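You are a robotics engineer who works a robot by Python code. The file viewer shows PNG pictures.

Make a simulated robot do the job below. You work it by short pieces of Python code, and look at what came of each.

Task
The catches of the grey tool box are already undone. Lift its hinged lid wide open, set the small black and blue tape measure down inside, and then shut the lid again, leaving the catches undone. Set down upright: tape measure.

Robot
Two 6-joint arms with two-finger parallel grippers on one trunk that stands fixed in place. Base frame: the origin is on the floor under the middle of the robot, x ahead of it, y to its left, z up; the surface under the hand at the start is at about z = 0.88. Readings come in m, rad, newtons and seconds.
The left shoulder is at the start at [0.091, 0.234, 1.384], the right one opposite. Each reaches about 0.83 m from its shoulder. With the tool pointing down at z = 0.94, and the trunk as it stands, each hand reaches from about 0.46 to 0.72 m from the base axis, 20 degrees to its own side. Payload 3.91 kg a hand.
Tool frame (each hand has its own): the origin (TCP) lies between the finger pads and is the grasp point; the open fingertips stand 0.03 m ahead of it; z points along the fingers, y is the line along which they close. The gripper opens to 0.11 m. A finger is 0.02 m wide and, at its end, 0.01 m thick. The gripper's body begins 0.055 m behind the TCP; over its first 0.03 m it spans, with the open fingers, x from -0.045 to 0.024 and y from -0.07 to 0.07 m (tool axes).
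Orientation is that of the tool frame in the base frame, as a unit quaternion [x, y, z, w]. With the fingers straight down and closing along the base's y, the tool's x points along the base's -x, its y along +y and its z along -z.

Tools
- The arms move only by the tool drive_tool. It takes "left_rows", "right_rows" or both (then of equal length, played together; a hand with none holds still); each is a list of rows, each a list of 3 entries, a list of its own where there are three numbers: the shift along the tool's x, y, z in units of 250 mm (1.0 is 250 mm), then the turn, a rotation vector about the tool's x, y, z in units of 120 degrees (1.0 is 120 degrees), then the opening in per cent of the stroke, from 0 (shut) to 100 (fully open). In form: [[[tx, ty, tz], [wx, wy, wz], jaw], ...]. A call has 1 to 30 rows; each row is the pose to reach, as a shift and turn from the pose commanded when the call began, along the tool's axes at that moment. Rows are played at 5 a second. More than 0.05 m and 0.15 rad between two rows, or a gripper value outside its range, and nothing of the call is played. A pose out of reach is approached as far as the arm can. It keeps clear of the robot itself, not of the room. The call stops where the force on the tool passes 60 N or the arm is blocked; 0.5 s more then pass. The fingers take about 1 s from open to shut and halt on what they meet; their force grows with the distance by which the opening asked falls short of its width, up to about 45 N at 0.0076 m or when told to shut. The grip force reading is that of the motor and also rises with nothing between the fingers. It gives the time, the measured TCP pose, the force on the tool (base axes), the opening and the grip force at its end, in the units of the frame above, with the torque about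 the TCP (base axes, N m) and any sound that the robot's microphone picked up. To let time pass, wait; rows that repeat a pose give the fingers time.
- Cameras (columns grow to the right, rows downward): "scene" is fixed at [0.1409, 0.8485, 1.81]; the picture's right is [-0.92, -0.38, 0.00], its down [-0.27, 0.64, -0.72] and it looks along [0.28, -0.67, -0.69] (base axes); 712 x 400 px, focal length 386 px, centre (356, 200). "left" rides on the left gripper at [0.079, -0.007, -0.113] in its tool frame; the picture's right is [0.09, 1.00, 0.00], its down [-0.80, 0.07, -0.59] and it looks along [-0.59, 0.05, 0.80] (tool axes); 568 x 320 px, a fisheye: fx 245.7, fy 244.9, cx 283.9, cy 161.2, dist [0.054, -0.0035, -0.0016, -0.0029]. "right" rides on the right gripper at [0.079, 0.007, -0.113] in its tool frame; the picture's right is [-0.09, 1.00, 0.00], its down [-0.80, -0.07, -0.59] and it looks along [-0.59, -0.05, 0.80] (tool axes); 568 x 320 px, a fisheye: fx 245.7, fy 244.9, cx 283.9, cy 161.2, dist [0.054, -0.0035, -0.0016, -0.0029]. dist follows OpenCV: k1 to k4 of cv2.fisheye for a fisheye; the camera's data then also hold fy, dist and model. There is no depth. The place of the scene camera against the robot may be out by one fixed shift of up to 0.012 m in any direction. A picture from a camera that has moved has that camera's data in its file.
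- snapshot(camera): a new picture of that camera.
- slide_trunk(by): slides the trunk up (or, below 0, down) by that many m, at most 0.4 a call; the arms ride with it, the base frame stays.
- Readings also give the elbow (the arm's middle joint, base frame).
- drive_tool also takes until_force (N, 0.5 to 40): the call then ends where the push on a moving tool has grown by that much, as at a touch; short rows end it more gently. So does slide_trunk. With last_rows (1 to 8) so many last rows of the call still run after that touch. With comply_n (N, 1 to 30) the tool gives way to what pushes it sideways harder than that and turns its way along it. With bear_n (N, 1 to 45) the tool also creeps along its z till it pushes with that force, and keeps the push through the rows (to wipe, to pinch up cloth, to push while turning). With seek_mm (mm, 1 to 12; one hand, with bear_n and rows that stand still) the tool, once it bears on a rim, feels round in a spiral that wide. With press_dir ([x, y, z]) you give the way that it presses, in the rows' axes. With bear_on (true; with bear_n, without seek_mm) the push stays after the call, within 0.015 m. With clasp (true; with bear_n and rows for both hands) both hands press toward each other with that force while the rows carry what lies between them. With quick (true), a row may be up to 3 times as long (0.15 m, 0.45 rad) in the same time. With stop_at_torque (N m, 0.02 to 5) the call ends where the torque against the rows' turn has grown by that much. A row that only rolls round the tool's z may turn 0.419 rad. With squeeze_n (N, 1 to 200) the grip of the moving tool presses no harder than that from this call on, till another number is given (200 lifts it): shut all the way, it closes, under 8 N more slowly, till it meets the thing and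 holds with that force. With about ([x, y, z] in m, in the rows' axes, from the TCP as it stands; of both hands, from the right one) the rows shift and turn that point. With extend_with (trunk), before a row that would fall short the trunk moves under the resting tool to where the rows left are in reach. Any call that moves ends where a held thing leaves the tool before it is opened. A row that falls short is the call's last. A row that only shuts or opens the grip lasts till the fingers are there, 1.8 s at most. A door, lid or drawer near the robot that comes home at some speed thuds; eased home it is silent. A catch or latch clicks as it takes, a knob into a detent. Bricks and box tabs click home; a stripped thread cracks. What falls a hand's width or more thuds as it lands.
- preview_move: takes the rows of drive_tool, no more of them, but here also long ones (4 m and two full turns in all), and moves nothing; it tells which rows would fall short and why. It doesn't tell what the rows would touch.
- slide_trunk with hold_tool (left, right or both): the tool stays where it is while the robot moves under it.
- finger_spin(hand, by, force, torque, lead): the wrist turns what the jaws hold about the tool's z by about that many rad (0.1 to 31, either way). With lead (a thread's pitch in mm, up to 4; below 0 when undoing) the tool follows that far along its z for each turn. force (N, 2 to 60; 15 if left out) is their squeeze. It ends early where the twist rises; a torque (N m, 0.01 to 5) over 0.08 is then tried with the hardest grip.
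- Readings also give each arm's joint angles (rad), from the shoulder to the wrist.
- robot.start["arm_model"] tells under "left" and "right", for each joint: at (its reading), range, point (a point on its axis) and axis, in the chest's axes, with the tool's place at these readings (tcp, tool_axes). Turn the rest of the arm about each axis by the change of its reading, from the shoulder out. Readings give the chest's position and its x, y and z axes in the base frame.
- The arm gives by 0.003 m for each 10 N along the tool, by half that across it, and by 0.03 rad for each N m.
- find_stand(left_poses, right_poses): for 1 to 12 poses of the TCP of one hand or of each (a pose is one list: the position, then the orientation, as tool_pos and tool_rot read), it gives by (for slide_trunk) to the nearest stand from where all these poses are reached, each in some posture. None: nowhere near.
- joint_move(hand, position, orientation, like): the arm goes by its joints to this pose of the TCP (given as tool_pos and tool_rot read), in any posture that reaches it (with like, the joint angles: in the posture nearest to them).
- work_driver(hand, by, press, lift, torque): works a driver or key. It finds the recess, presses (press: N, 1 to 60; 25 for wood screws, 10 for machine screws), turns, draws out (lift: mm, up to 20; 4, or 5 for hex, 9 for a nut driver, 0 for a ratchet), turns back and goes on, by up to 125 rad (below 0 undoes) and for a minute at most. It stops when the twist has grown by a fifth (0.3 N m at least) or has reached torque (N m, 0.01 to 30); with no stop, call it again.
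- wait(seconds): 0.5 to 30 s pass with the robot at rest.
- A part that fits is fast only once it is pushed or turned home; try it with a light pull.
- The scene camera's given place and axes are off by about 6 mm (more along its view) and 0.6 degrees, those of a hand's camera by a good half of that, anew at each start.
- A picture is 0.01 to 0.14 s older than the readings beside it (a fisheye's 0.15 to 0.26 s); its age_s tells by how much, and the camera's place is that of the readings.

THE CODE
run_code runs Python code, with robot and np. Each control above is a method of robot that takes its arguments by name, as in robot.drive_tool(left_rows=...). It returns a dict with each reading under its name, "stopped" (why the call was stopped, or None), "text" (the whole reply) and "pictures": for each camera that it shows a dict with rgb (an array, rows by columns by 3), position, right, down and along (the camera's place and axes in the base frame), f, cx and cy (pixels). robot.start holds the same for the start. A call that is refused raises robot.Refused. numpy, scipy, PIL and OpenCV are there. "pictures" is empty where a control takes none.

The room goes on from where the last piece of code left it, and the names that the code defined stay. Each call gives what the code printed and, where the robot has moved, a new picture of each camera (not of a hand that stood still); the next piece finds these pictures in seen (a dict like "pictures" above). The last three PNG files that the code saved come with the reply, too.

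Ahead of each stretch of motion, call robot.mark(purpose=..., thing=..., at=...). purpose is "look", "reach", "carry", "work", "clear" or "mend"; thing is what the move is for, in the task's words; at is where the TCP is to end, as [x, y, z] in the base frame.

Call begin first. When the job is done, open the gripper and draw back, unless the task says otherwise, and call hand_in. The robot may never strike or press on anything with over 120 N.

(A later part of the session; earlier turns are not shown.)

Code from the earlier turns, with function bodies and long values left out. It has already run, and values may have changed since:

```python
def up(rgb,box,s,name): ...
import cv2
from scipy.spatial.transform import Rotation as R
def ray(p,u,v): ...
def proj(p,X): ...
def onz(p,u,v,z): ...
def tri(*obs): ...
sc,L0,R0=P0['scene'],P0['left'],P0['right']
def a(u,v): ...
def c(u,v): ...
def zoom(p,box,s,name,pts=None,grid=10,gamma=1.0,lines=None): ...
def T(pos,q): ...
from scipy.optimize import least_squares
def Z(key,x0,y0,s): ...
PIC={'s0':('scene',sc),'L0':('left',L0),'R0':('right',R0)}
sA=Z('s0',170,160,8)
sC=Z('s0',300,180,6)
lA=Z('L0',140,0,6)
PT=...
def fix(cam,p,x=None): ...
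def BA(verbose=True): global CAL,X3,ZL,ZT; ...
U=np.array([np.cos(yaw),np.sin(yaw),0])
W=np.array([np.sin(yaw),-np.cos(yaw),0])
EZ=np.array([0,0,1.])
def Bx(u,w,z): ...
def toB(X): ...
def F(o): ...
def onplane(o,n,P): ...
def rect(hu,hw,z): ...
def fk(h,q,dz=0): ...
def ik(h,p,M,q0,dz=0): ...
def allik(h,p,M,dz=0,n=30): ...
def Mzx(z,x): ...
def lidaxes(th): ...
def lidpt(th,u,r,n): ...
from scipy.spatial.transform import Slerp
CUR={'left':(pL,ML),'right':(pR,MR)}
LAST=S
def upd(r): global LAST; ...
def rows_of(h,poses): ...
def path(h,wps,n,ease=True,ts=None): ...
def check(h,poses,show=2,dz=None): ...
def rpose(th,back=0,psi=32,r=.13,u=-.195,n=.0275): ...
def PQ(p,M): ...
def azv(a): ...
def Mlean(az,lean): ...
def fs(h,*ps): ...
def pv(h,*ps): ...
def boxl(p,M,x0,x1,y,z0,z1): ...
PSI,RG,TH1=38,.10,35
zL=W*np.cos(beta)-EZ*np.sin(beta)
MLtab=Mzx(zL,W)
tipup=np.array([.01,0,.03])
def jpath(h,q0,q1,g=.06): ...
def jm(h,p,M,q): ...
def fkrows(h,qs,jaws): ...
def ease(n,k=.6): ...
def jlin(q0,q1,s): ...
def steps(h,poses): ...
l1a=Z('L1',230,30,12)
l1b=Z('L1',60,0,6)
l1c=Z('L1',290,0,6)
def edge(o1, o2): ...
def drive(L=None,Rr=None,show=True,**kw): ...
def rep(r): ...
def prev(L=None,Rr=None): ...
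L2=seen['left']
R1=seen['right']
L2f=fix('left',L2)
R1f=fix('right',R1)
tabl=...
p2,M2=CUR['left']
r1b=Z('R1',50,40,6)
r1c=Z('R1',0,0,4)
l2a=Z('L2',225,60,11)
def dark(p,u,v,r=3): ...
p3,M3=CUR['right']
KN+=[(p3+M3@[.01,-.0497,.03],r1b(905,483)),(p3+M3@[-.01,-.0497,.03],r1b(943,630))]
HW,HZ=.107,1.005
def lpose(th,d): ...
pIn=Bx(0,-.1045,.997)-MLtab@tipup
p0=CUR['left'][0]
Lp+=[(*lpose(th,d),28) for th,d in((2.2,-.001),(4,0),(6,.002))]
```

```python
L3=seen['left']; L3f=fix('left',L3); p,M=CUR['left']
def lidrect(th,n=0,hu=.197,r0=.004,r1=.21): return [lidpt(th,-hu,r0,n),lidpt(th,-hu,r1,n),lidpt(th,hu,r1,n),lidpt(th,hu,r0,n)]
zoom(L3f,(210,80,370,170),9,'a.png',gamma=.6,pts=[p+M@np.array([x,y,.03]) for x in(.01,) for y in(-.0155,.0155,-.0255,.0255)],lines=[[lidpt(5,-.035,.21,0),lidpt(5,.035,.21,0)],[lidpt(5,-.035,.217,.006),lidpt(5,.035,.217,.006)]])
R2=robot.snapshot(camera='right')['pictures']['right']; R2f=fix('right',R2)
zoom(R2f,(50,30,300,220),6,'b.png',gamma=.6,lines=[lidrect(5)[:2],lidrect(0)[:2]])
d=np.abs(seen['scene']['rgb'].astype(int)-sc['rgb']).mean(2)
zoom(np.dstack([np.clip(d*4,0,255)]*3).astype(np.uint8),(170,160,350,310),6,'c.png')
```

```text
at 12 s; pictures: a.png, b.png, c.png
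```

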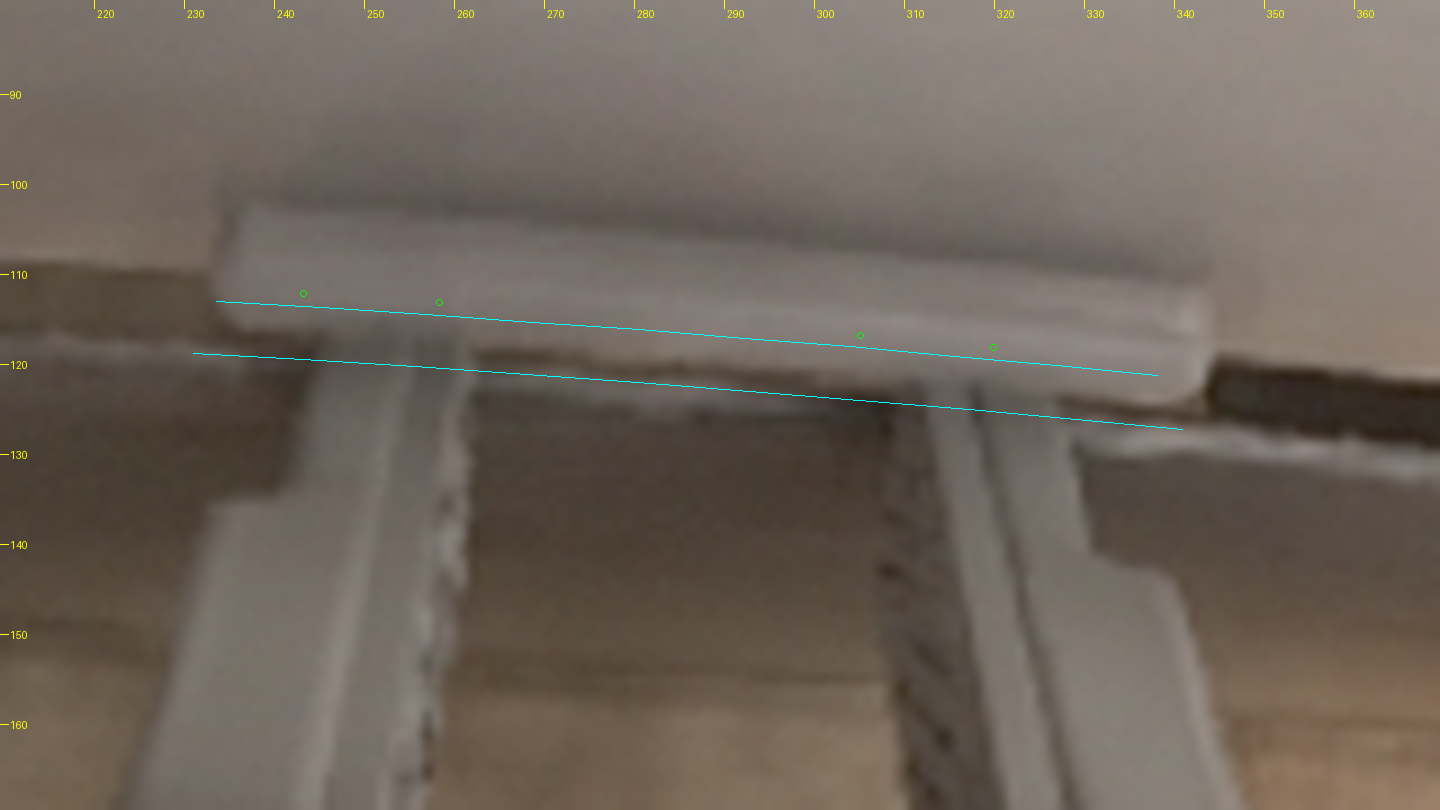

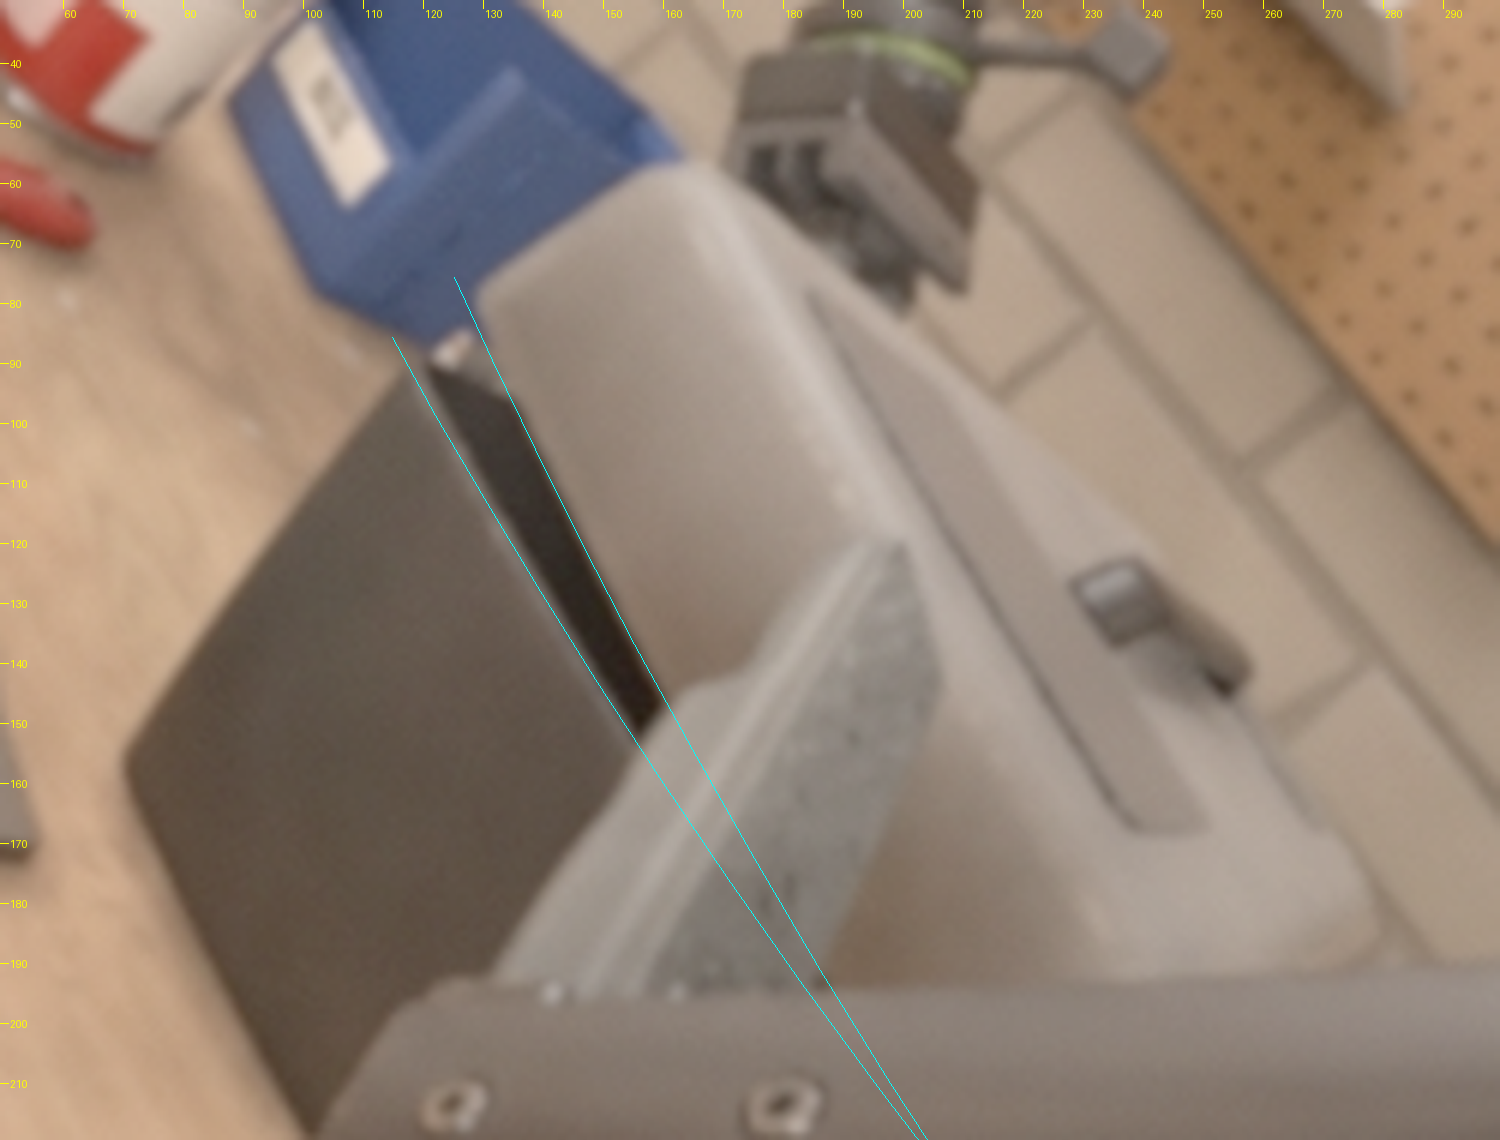

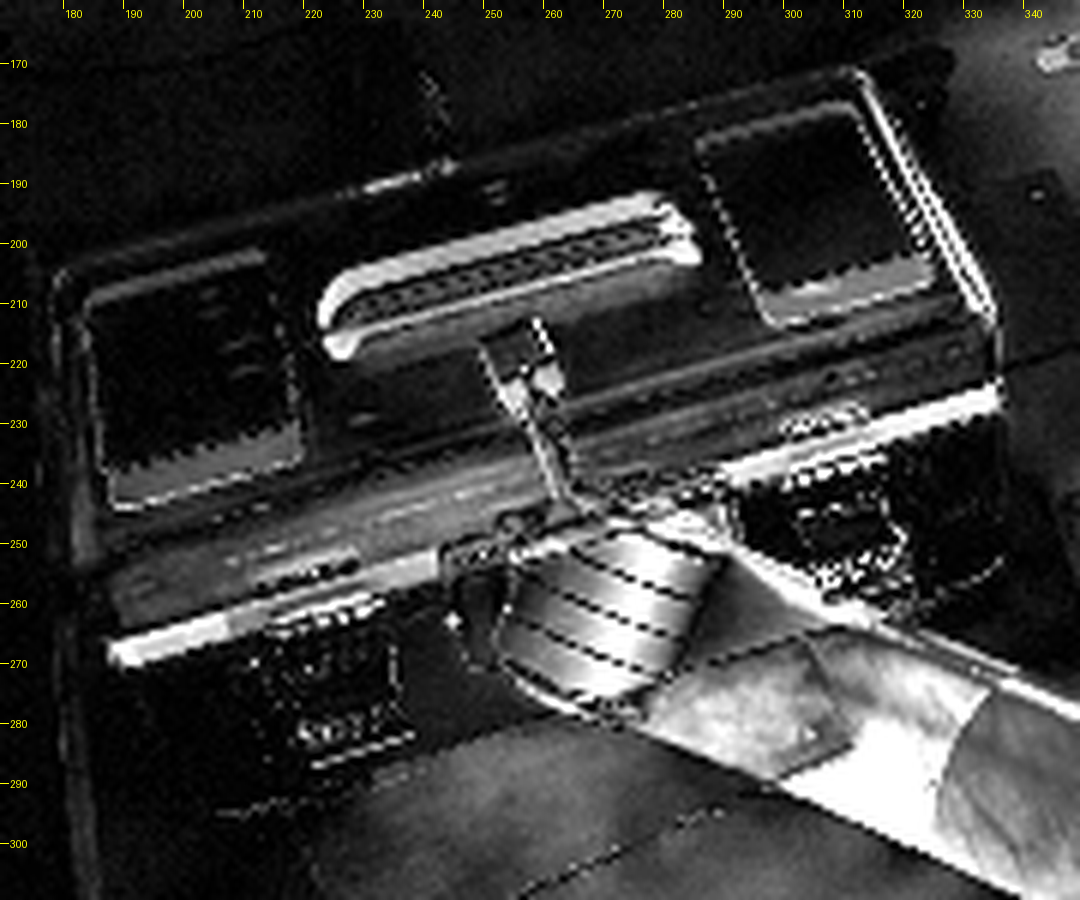

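```python
def ltip(th,rr=.2088,u=.002): return lidpt(th,u,rr,0)-MLtab@tipup
n=14
Lp=[(ltip(5.1+(36-5.1)*s),MLtab,28) for s in ease(n,.6)]
Rp=path('right',[(*rpose(TH1,.06,PSI,RG,n=.0285),86)],n)
check('right',Rp,show=5)
if prev(Lp,Rp):
    robot.mark(purpose='work',thing='lid of the tool box',at=list(map(float,Lp[-1][0])))
    r=drive(Lp,Rp)
```

```text
0 tcp [-0.3    0.095  1.108] q [ 0.36 -0.07  1.23  1.9  -1.27  0.39] e 0.000 wr [-0.45  0.19  1.04] el [-0.68  0.01  1.06]
5 tcp [-0.278  0.086  1.091] q [ 0.4  -0.1   1.1   1.9  -1.27  0.29] e 0.000 wr [-0.43  0.18  1.02] el [-0.66  0.01  1.07]
10 tcp [-0.252  0.076  1.072] q [ 0.47 -0.13  0.93  1.93 -1.27  0.17] e 0.000 wr [-0.4   0.17  1.  ] el [-0.63  0.01  1.08]
13 tcp [-0.242  0.072  1.065] q [ 0.5  -0.14  0.85  1.94 -1.28  0.12] e 0.000 wr [-0.39  0.17  1.  ] el [-0.63  0.02  1.08]
max step [0.007 0.   ]
every row is in reach
t 14.8 stopped: None chest [0.006, 0.0028, 1.3811]
left B [-0.0014 -0.0888  1.1418] F(u,w,z) [-0.6 -1.6 -1.3] T [ 0.05  0.01 -0.04] gap 0.0309 grip 0.8 q [0.487, 0.717, 0.0, 1.518, -1.899, 1.328, -0.642]
right B [-0.2437  0.0742  1.0657] F(u,w,z) [-0.2  1.1 -0.2] T [ 0.01 -0.04  0.  ] gap 0.0956 grip 0.2 q [0.476, -0.141, 0.0, 0.897, 1.929, -1.272, 0.143]
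   left joints allow a turn about the tool's z of: [2.269, -3.665]
   right joints allow a turn about the tool's z of: [2.793, -3.142]
at 15 s; pictures: scene, right, left
```

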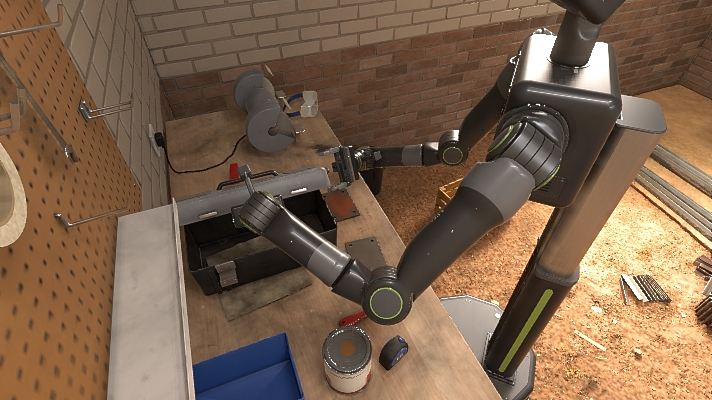

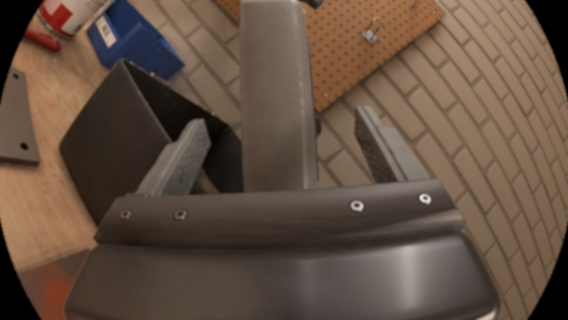

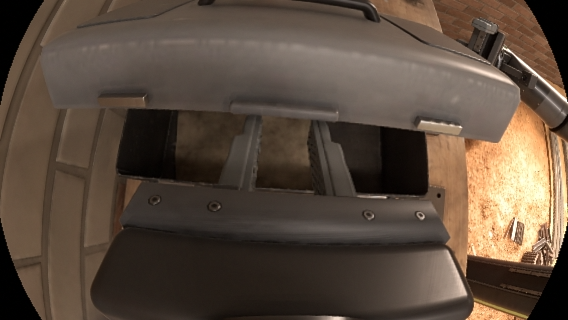

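```python
R3=seen['right']; L4=seen['left']; s1=seen['scene']; PIC['R3']=('right',R3); PIC['s1']=('scene',s1); PIC['L4']=('left',L4)
R3f,L4f,s1f=fix('right',R3),fix('left',L4),fix('scene',s1)
th=35
ln=[lidrect(th)[:2],lidrect(th,.057,.185,.02,.19)[:2],rect(.197,.103,1.005)[3:]]
zoom(R3f,(40,0,400,230),4,'a.png',gamma=.6,lines=ln)
zoom(s1f,(160,140,380,320),6,'b.png',gamma=.55,lines=[lidrect(th),rect(.197,.103,1.005)])
zoom(L4f,(20,0,568,220),3,'c.png',gamma=.55,grid=20,lines=[lidrect(th),rect(.197,.103,1.005)])
```

```text
at 15 s; pictures: a.png, b.png, c.png
```

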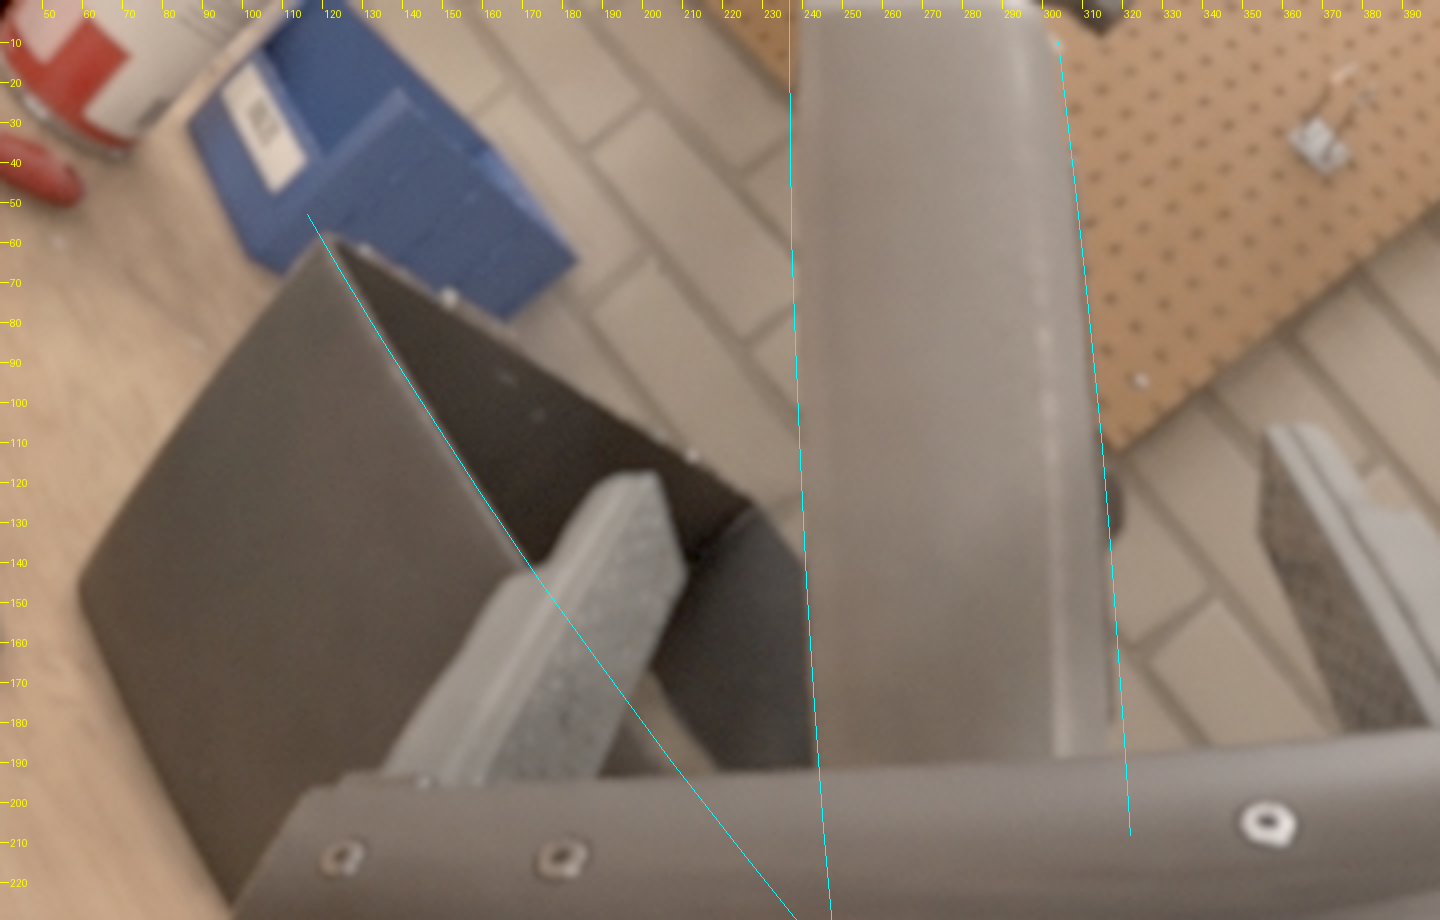

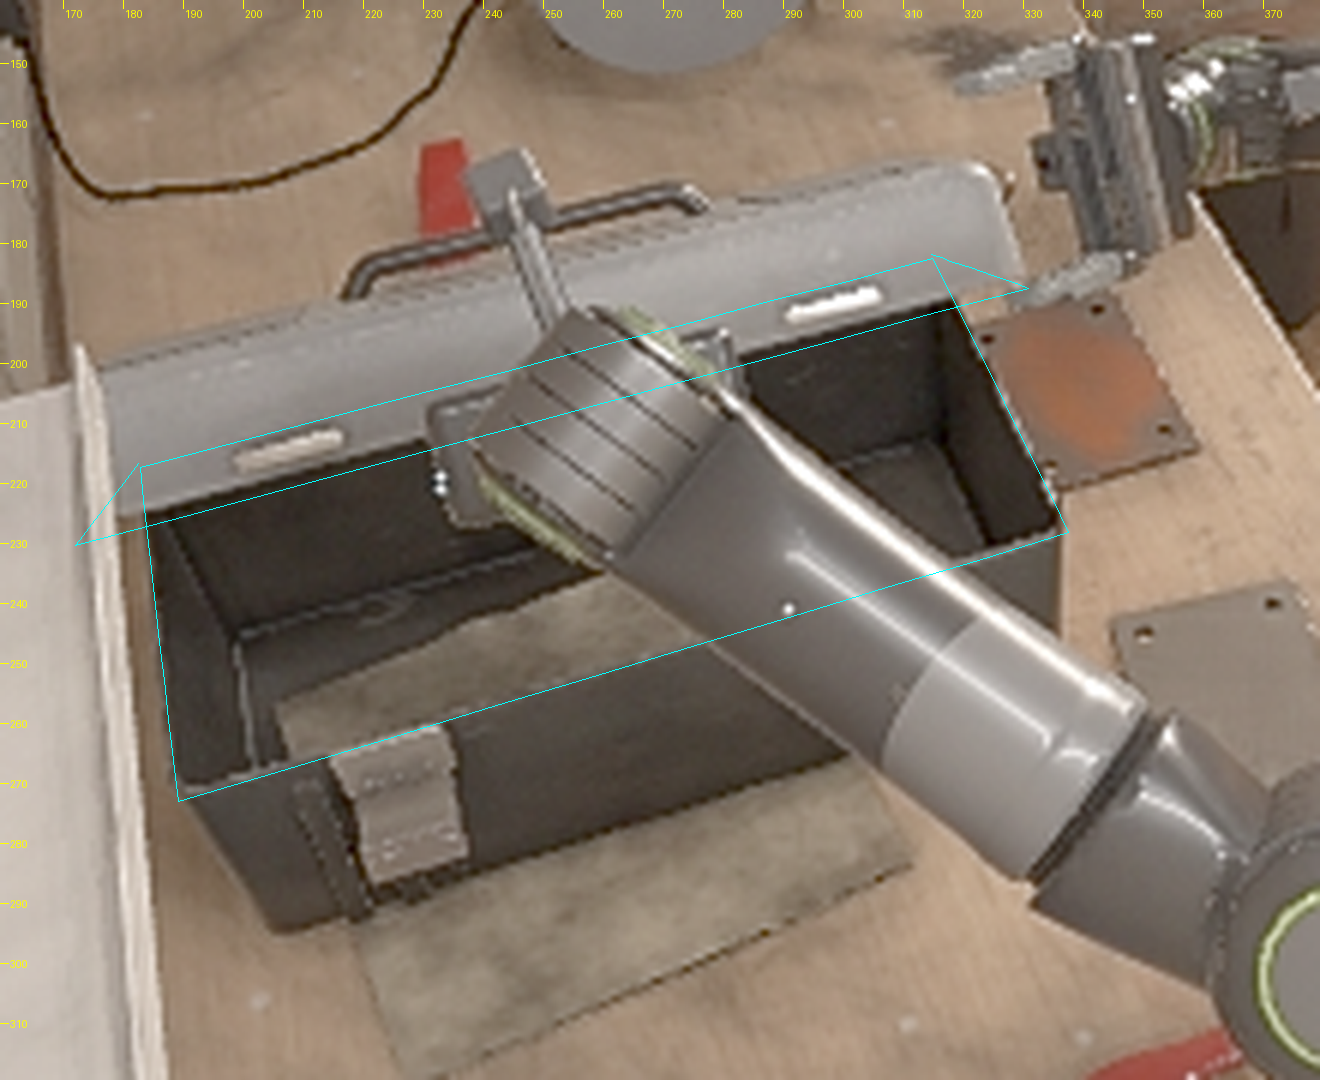

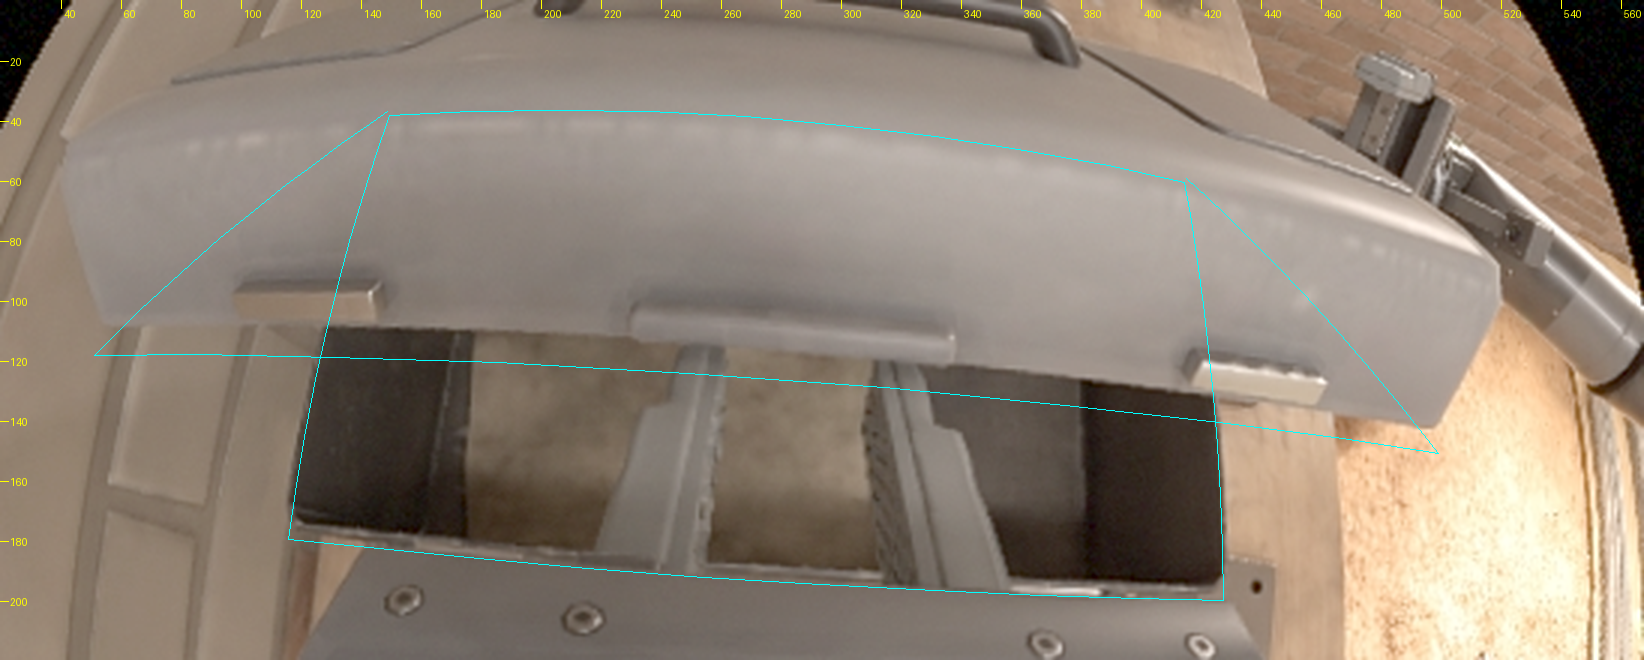

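```python
def shift(A,B,box):
    a_=A['rgb'][box[1]:box[3],box[0]:box[2]].astype(np.float32).mean(2); b_=B['rgb'][box[1]:box[3],box[0]:box[2]].astype(np.float32).mean(2)
    wm=np.eye(2,3,dtype=np.float32); cc,wm=cv2.findTransformECC(a_,b_,wm,cv2.MOTION_TRANSLATION,(3,100,1e-5),None,3); return wm[:,2],round(cc,3)
print('far catch',shift(sc,s1,(200,272,244,300)),'near corner',shift(sc,s1,(324,234,342,246)),'plate',shift(sc,s1,(345,234,380,250)))
print('px per mm w',(proj(s1f,Bx(.12,-.119,.95))-proj(s1f,Bx(.12,-.12,.95))))
zoom(L4f,(80,0,300,130),7,'a.png',gamma=.7)
zoom(L4f,(300,0,520,150),7,'b.png',gamma=.7)
zoom(fix('left',L2),(20,0,540,140),3,'c.png',gamma=.7,grid=20)
```

```text
Traceback (most recent call last):
  File "code29", line 5, in <module>
    print('far catch',shift(sc,s1,(200,272,244,300)),'near corner',shift(sc,s1,(324,234,342,246)),'plate',shift(sc,s1,(345,234,380,250)))
                                                                   ~~~~~^^^^^^^^^^^^^^^^^^^^^^^^^
  File "code29", line 4, in shift
    wm=np.eye(2,3,dtype=np.float32); cc,wm=cv2.findTransformECC(a_,b_,wm,cv2.MOTION_TRANSLATION,(3,100,1e-5),None,3); return wm[:,2],round(cc,3)
                                           ~~~~~~~~~~~~~~~~~~~~^^^^^^^^^^^^^^^^^^^^^^^^^^^^^^^^^^^^^^^^^^^^^^^^^^^^^
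cv2.error: OpenCV(4.12.0) /io/opencv/modules/video/src/ecc.cpp:589: error: (-7:Iterations do not converge) The algorithm stopped before its convergence. The correlation is going to be minimized. Images may be uncorrelated or non-overlapped in function 'findTransformECC'
at 15 s; pictures: none, as the robot has not moved
```

```python
print('far catch',shift(sc,s1,(200,272,244,300)))
print('px per mm w',(proj(s1f,Bx(.12,-.119,.95))-proj(s1f,Bx(.12,-.12,.95))))
zoom(L4f,(80,0,300,130),7,'a.png',gamma=.7)
zoom(L4f,(300,0,520,150),7,'b.png',gamma=.7)
zoom(fix('left',L2),(20,0,540,140),3,'c.png',gamma=.7,grid=20)
```

```text
far catch (array([-0.0317, -0.3209], dtype=float32), 0.987)
px per mm w [-0.0584 -0.2995]
at 15 s; pictures: a.png, b.png, c.png
```

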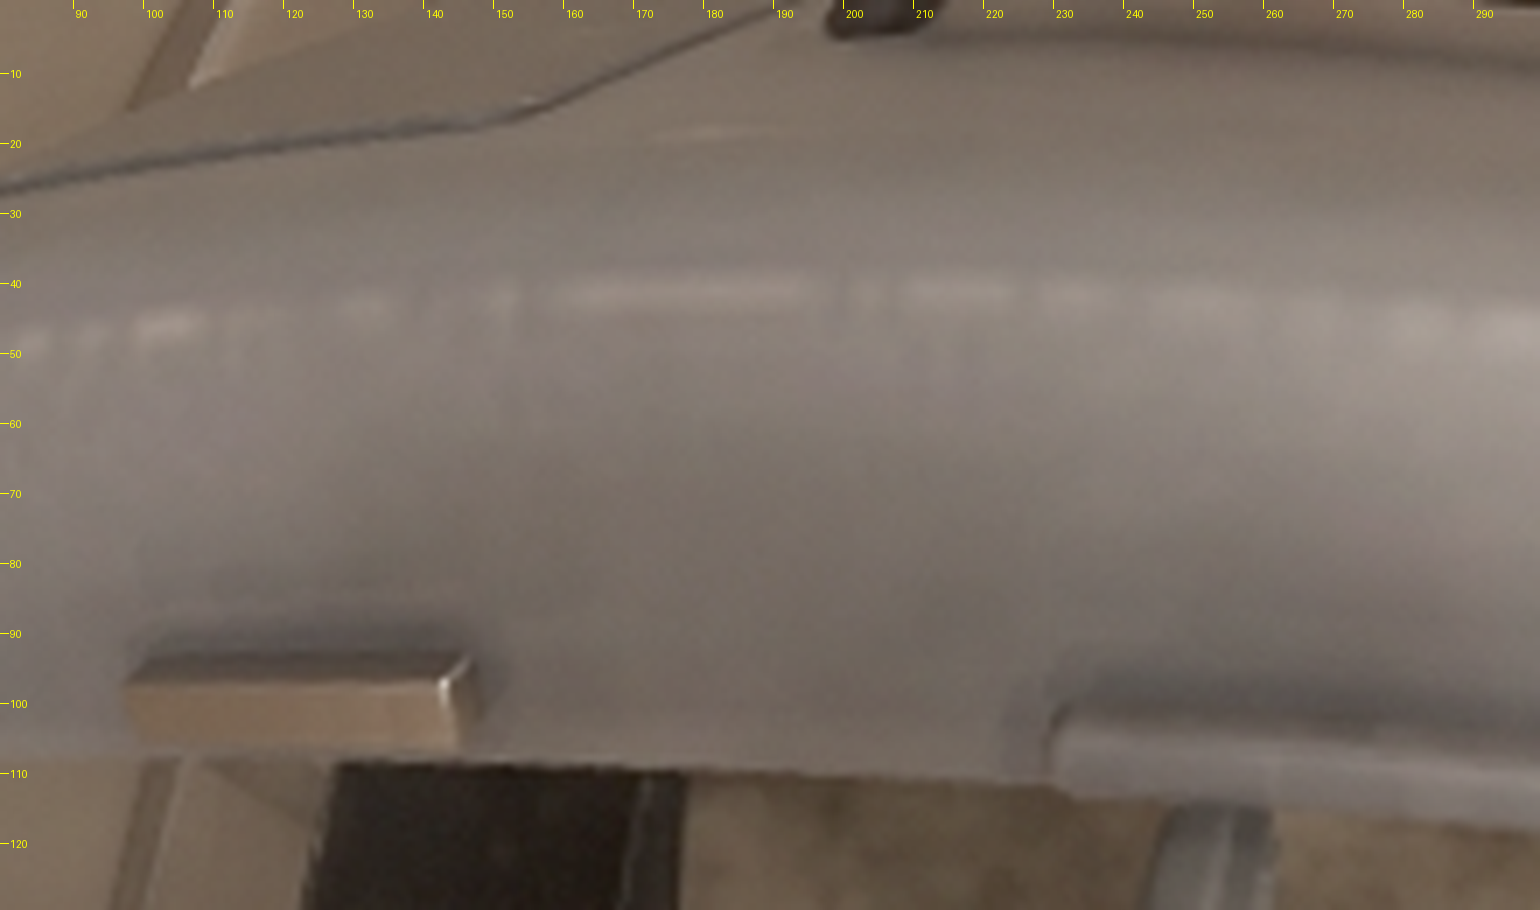

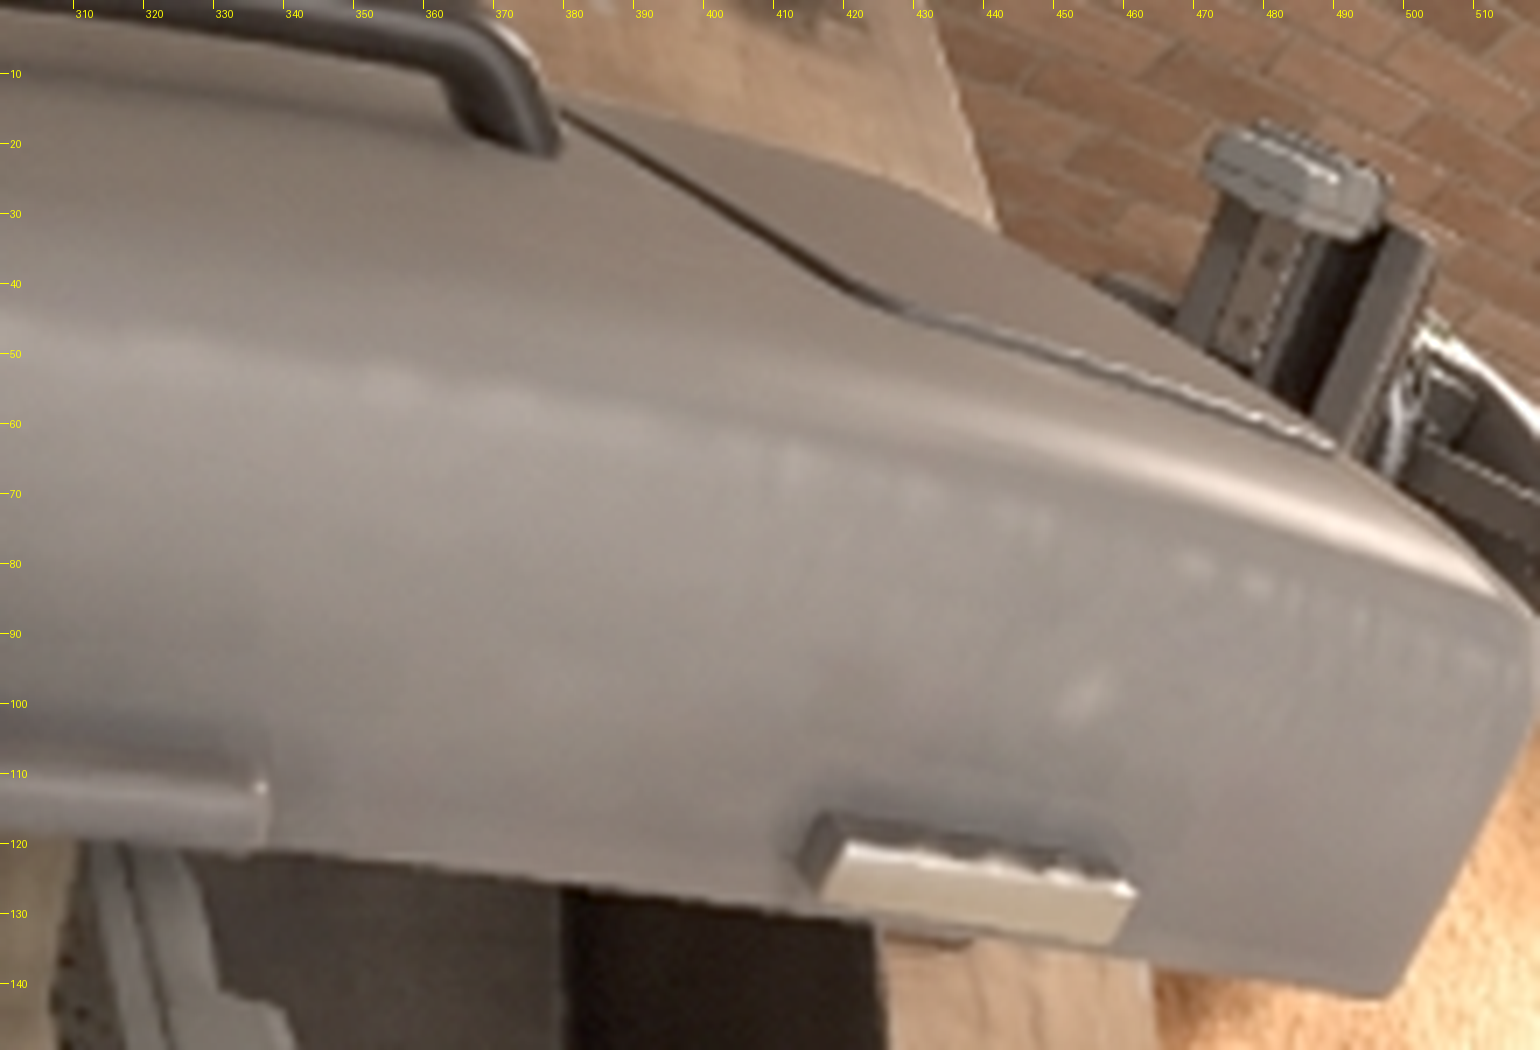

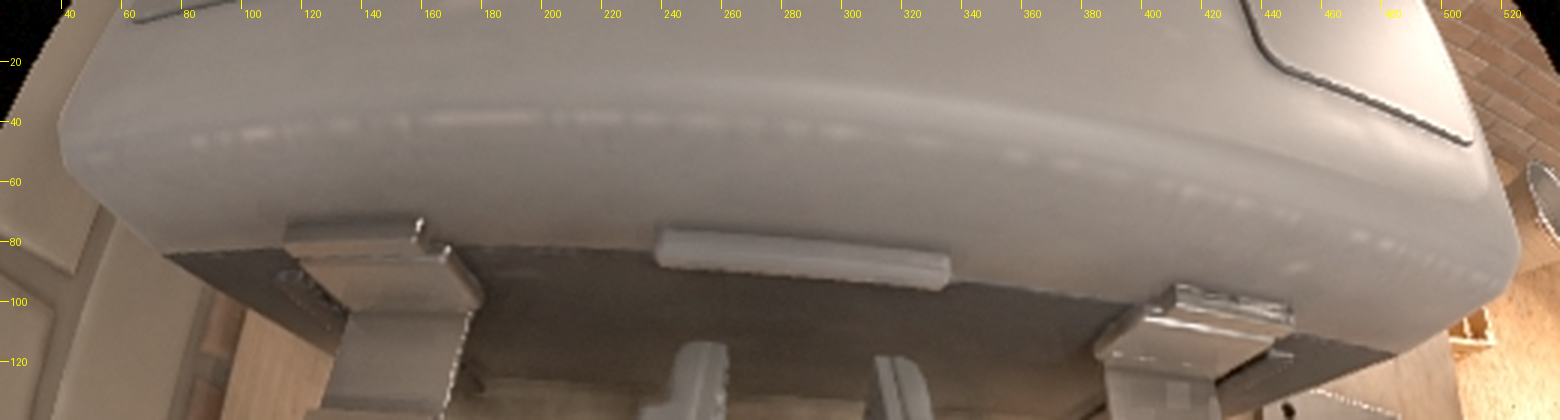

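```python
l2c=Z('L2',20,0,3); l4a=Z('L4',80,0,7); l4b=Z('L4',300,0,7); s1b=Z('s1',160,140,6); r3a=Z('R3',40,0,4)
FE={'k1':([l1b(510,347),l2c(286,231)],[l4a(124,684),s1b(236,452)]),
'k2':([l1b(738,340),l2c(417,227)],[l4a(444,682),s1b(340,430)]),
'k3':([l1c(590,456),l2c(1180,298)],[l4b(848,845),s1b(787,308)]),
'k4':([l1c(803,486),l2c(1293,315)],[l4b(1137,892),s1b(880,288)]),
'sc':([l1c(790,388),l2c(1297,268)],[l4b(1085,700)]),
'pn_fi':(PT['pn_fi'][2]+[l2c(1268,64)],[l4b(875,308)]),
'pn_fo':(PT['pn_fo'][2]+[l2c(1476,147)],[l4b(1350,452)]),
'pf_fi':(PT['pf_fi'][2],[l4a(520,122)]),
'm2':(PT['m2'][2],[l4a(720,133)]),
'pn_bo':(PT['pn_bo'][2],[r3a(1112,722)]),
'hf':([sA(455,478),],[l4a(860,38),s1b(352,298)]),
}
cams={k:fix(*v) for k,v in PIC.items()}
def rot(Xb,hw,hz,th,sh=.001):
    t=np.radians(th); dw,dz=Xb[1]-hw,Xb[2]-hz
    return Bx(Xb[0],hw+sh+dw*np.cos(t)+dz*np.sin(t),hz-dw*np.sin(t)+dz*np.cos(t))
nm=list(FE); x0=[.107,1.005,36]
for n_ in nm: x0+=list(toB(tri(*[F(o) for o in FE[n_][0]])[0])) if len(FE[n_][0])>1 else [.08,-.01,1.062]
def res(x):
    r=[]
    for i,n_ in enumerate(nm):
        Xb=x[3+3*i:6+3*i]
        for k,u,v in FE[n_][0]: r+=list(proj(cams[k],Bx(*Xb))-[u,v])
        for k,u,v in FE[n_][1]: r+=list(proj(cams[k],rot(Xb,*x[:3]))-[u,v])
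    return np.array(r)/.7
s=least_squares(res,x0,loss='soft_l1',x_scale='jac'); print(s.x[:3],np.sqrt(np.diag(np.linalg.inv(s.jac.T@s.jac)))[:3],s.cost)
for i,n_ in enumerate(nm): print(n_,s.x[3+3*i:6+3*i])
print(np.round(s.fun*.7,1))
```

```text
[ 0.1018  1.0093 37.9514] [0.0027 0.0016 0.642 ] 28.082921990602394
k1 [ 0.1316 -0.1045  1.0168]
k2 [ 0.0931 -0.1038  1.0161]
k3 [-0.0938 -0.1062  1.0164]
k4 [-0.1341 -0.104   1.0152]
sc [-0.1194 -0.1009  1.0346]
pn_fi [-0.1009 -0.0642  1.061 ]
pn_fo [-0.1777 -0.063   1.0615]
pf_fi [ 0.0982 -0.0627  1.0615]
m2 [ 0.0723 -0.0713  1.0604]
pn_bo [-0.1784  0.0636  1.0616]
hf [ 0.0772 -0.0093  1.0624]
[ 1.3 -2.3 -0.9  1.   0.2  0.  -0.3  0.3  1.3 -2.4 -0.7  0.6  0.2  0.2 -0.9 -0.2  0.3 -1.8 -1.3  0.5  0.3 -0.   0.3 -0.  -0.1 -0.8  0.5  0.8 -0.5
  0.1  0.1 -0.3 -0.4 -0.1 -0.3 -0.3  1.4  0.1 -0.2 -0.1 -1.2 -0.4  0.1 -0.2  0.1  0.5 -0.4 -0.6 -1.3 -0.1 -0.1  0.4  0.5  0.  -0.2  0.4  1.2 -0.6
 -0.7 -0.1 -0.4 -0.   0.7 -0.2 -1.5 -0.2 -0.3 -0.1 -0.3  0.  -0.   0.5 -1.5 -1.1  0.1  0.6  0.5 -0.6 -0.3  0.1  0.2 -0.1]
at 15 s; pictures: none, as the robot has not moved
```

```python
HW,HZ=.1045,1.007; THG=37.3; NG=.027; UG=-.193
def rg(th,back=0): return rpose(th,back,PSI,RG,UG,NG)
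pg,Mg=rg(THG)
Rp=path('right',[(pg,Mg,86)],6)
Rp+=[(pg,Mg,0)]
check('right',Rp,show=3)
if prev(None,Rp):
    robot.mark(purpose='reach',thing='lid of the tool box',at=list(map(float,pg)))
    r=drive(None,Rp,squeeze_n=22)
```

```text
0 tcp [-0.238  0.07   1.069] q [ 0.51 -0.15  0.85  1.94 -1.26  0.13] e 0.000 wr [-0.39  0.17  1.  ] el [-0.62  0.02  1.09]
3 tcp [-0.208  0.051  1.082] q [ 0.56 -0.2   0.8   1.94 -1.22  0.11] e 0.000 wr [-0.36  0.14  1.01] el [-0.6   0.01  1.1 ]
6 tcp [-0.193  0.041  1.089] q [ 0.59 -0.23  0.76  1.95 -1.2   0.1 ] e 0.000 wr [-0.34  0.13  1.02] el [-0.59  0.01  1.1 ]
max step [0.013 0.008]
every row is in reach
t 18.7 stopped: None chest [0.0057, 0.0032, 1.3811]
left B [-0.0013 -0.0895  1.1415] F(u,w,z) [ 0.  -1.  -1.9] T [ 0.07  0.04 -0.01] gap 0.0309 grip 0.0 q [0.485, 0.717, 0.0, 1.52, -1.899, 1.328, -0.642]
right B [-0.192   0.0387  1.0889] F(u,w,z) [-0.2  0.4  1.7] T [-0.04  0.07 -0.01] gap 0.0551 grip 20.5 q [0.569, -0.234, 0.0, 0.794, 1.934, -1.194, 0.108]
   right joints allow a turn about the tool's z of: [2.793, -2.967]
at 19 s; pictures: scene, right
```

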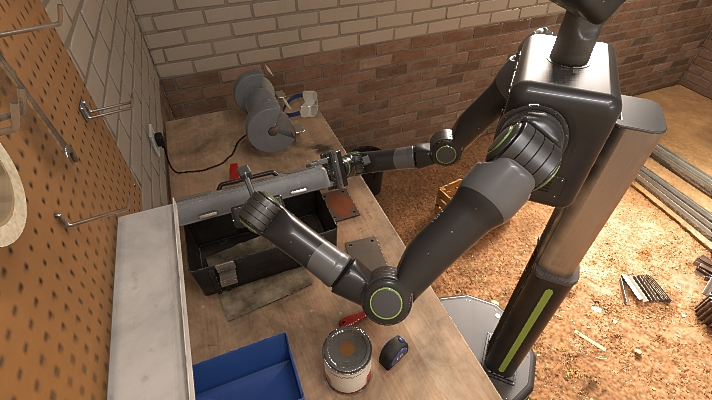

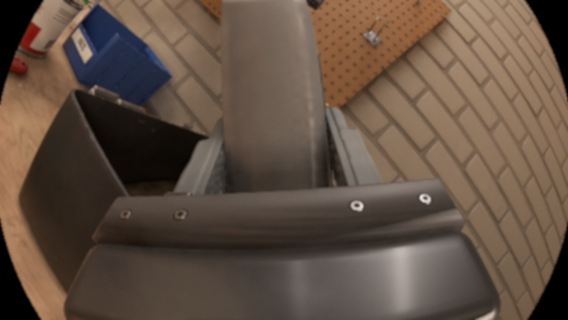

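```python
HAND={h:(CUR[h][0].copy(),CUR[h][1].copy()) for h in CUR}
qLtab=np.array(LAST['left_joint angles'])
cs=[onz(*F(o),.915) for o in(lA(1015,100),lA(1158,187),lA(1120,243),lA(983,155))]
TC=np.mean(cs,0); ax=(cs[1]+cs[2]-cs[0]-cs[3])/2; AZT=np.degrees(np.arctan2(ax[1],ax[0]))
print(cs,TC,np.linalg.norm(ax),AZT,np.linalg.norm((cs[0]+cs[1]-cs[2]-cs[3])/2),X3['btn'],X3['can'])
print('scene bottom corners',onz(*F(sC(527,1142)),ZT),onz(*F(sC(477,1092)),ZT))
def swing(dth,base=None):
    p,M=base or HAND['right']; Rm=R.from_rotvec(-U*np.radians(dth)).as_matrix() if np.cross(-W,EZ)@U<0 else R.from_rotvec(U*np.radians(dth)).as_matrix()
    H=Bx(0,HW,HZ); return H+Rm@(p-H),Rm@M
print(toB(swing(50)[0]),toB(rg(THG+50)[0]))
LEAN=14
Mt=Mlean(AZT,LEAN); pT=np.array([TC[0],TC[1],.935]); pH=pT-Mt[:,2]*.10
for p in(pT,pH): print(ik('left',p,Mt,[-.52,.89,0,2.09,-2.6,1.42,1.32]))
n=24
p0,M0=CUR['left']; sl=Slerp([0,1],R.from_matrix([M0,Mt]))
Lp=path('left',[(p0-W*.07+EZ*.015-U*.02,sl(.2).as_matrix(),35),(Bx(-.15,-.33,1.125),sl(.65).as_matrix(),55),(pH,Mt,62)],n)
Rp=[(*swing((86-THG)*s),0) for s in ease(n,.7)]
check('left',Lp,3); check('right',Rp,6); prev(Lp,Rp)
zoom(fix('scene',seen['scene']),(320,300,440,400),8,'a.png',gamma=.7,pts=cs+[TC])
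```

```text
[array([0.203 , 0.4146, 0.915 ]), array([0.2324, 0.4798, 0.915 ]), array([0.2591, 0.4672, 0.915 ]), array([0.2281, 0.404 , 0.915 ])] [0.2306 0.4414 0.915 ] 0.07094051501831906 64.81630833316599 0.028380089184483315 [0.2225 0.422  0.9436] [0.3172 0.5155 1.0019]
scene bottom corners [0.2323 0.4781 0.8848] [0.2573 0.4673 0.8848]
[-0.192   0.1249  1.1101] [-0.193   0.1268  1.1082]
(array([-0.5392,  0.7301,  0.    ,  2.1615, -2.7334,  1.4613,  1.4042]), 2.2727168940052796e-09)
(array([-0.5753,  1.0529,  0.    ,  2.4692, -2.5237,  1.5872,  1.7442]), 3.825644439872967e-08)
0 tcp [-0.002 -0.098  1.144] q [ 0.48  0.73  1.53 -1.91  1.33 -0.59] e 0.000 wr [-0.01 -0.24  1.27] el [-0.19 -0.44  1.17]
3 tcp [-0.01  -0.132  1.154] q [ 0.39  0.82  1.68 -1.95  1.3  -0.31] e 0.000 wr [-0.03 -0.26  1.29] el [-0.19 -0.48  1.17]
6 tcp [-0.032 -0.176  1.156] q [ 0.26  0.94  1.89 -2.03  1.29  0.08] e 0.000 wr [-0.07 -0.29  1.3 ] el [-0.2  -0.53  1.19]
9 tcp [-0.073 -0.234  1.149] q [ 0.06  1.11  2.13 -2.12  1.26  0.55] e 0.000 wr [-0.13 -0.33  1.3 ] el [-0.22 -0.6   1.23]
12 tcp [-0.122 -0.296  1.136] q [-0.19  1.33  2.34 -2.22  1.2   1.07] e 0.000 wr [-0.19 -0.36  1.3 ] el [-0.23 -0.65  1.3 ]
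15 tcp [-0.164 -0.347  1.117] q [-0.4   1.46  2.47 -2.32  1.22  1.51] e 0.000 wr [-0.23 -0.38  1.29] el [-0.24 -0.67  1.35]
18 tcp [-0.198 -0.388  1.085] q [-0.49  1.33  2.51 -2.4   1.39  1.68] e 0.000 wr [-0.26 -0.4   1.26] el [-0.27 -0.69  1.31]
21 tcp [-0.223 -0.417  1.05 ] q [-0.55  1.14  2.49 -2.49  1.54  1.73] e 0.000 wr [-0.27 -0.41  1.23] el [-0.32 -0.7   1.26]
23 tcp [-0.235 -0.43   1.032] q [-0.57  1.05  2.47 -2.53  1.59  1.74] e 0.000 wr [-0.28 -0.41  1.22] el [-0.34 -0.7   1.24]
max step [0.027 0.103]
0 tcp [-0.192  0.04   1.09 ] q [ 0.59 -0.23  0.75  1.96 -1.19  0.1 ] e 0.000 wr [-0.34  0.13  1.02] el [-0.59  0.01  1.1 ]
6 tcp [-0.192  0.056  1.1  ] q [ 0.6  -0.23  0.72  2.09 -1.19  0.17] e 0.000 wr [-0.34  0.13  1.01] el [-0.59  0.01  1.11]
12 tcp [-0.192  0.083  1.11 ] q [ 0.62 -0.22  0.66  2.29 -1.17  0.29] e 0.000 wr [-0.34  0.13  1.  ] el [-0.58  0.01  1.11]
18 tcp [-0.192  0.11   1.112] q [ 0.63 -0.22  0.61  2.47 -1.15  0.39] e 0.000 wr [-0.34  0.13  1.  ] el [-0.58  0.01  1.11]
23 tcp [-0.192  0.123  1.11 ] q [ 0.64 -0.22  0.59  2.56 -1.13  0.45] e 0.000 wr [-0.34  0.13  0.99] el [-0.58  0.02  1.11]
max step [0.005 0.048]
left hand would fall short: row 19, 20 (row 19: joint 3 at its end (1 is at the shoulder); short by 0.02 m and 0.087 rad; another posture of the arm reaches the last pose; with extend_with the robot looks for a place from which the rows are in reach)
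at 19 s; pictures: scene, a.png
```

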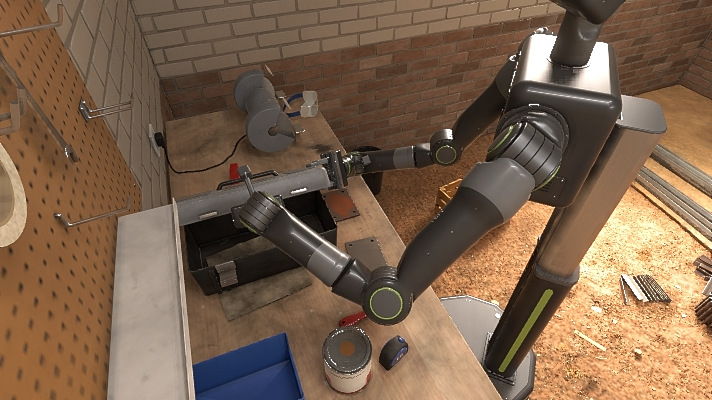

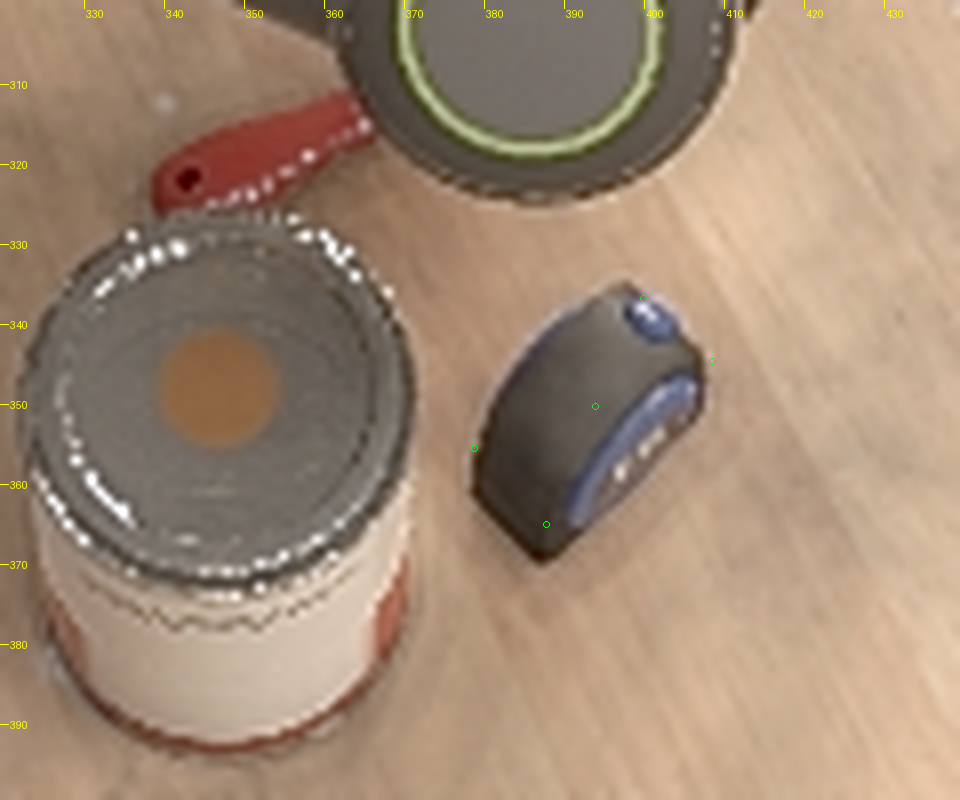

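```python
pH=pT+EZ*.08-azv(AZT)*.008
Lp=path('left',[(p0-W*.06+EZ*.002-U*.02,sl(.2).as_matrix(),35),(Bx(-.145,-.315,1.085),sl(.68).as_matrix(),55),(pH,Mt,62)],n)
check('left',Lp,3)
if prev(Lp,Rp):
    robot.mark(purpose='work',thing='lid of the tool box',at=list(map(float,Rp[-1][0])))
    r=drive(Lp,Rp)
```

```text
Traceback (most recent call last):
  File "code34", line 3, in <module>
    Lp=path('left',[(p0-W*.06+EZ*.002-U*.02,sl(.2).as_matrix(),35),(Bx(-.145,-.315,1.085),sl(.68).as_matrix(),55),(pH,Mt,62)],n)
  File "code9", line 36, in path
    pp=PchipInterpolator(ts,np.array(P))(s); mm=Slerp(ts,Rs)(s).as_matrix(); jj=np.interp(s,ts,J)
                                                ~~~~~~~~~~~~^^^
ValueError: Interpolation times must be within the range [0.0, 0.9999999999999999], both inclusive.
at 19 s; pictures: none, as the robot has not moved
```

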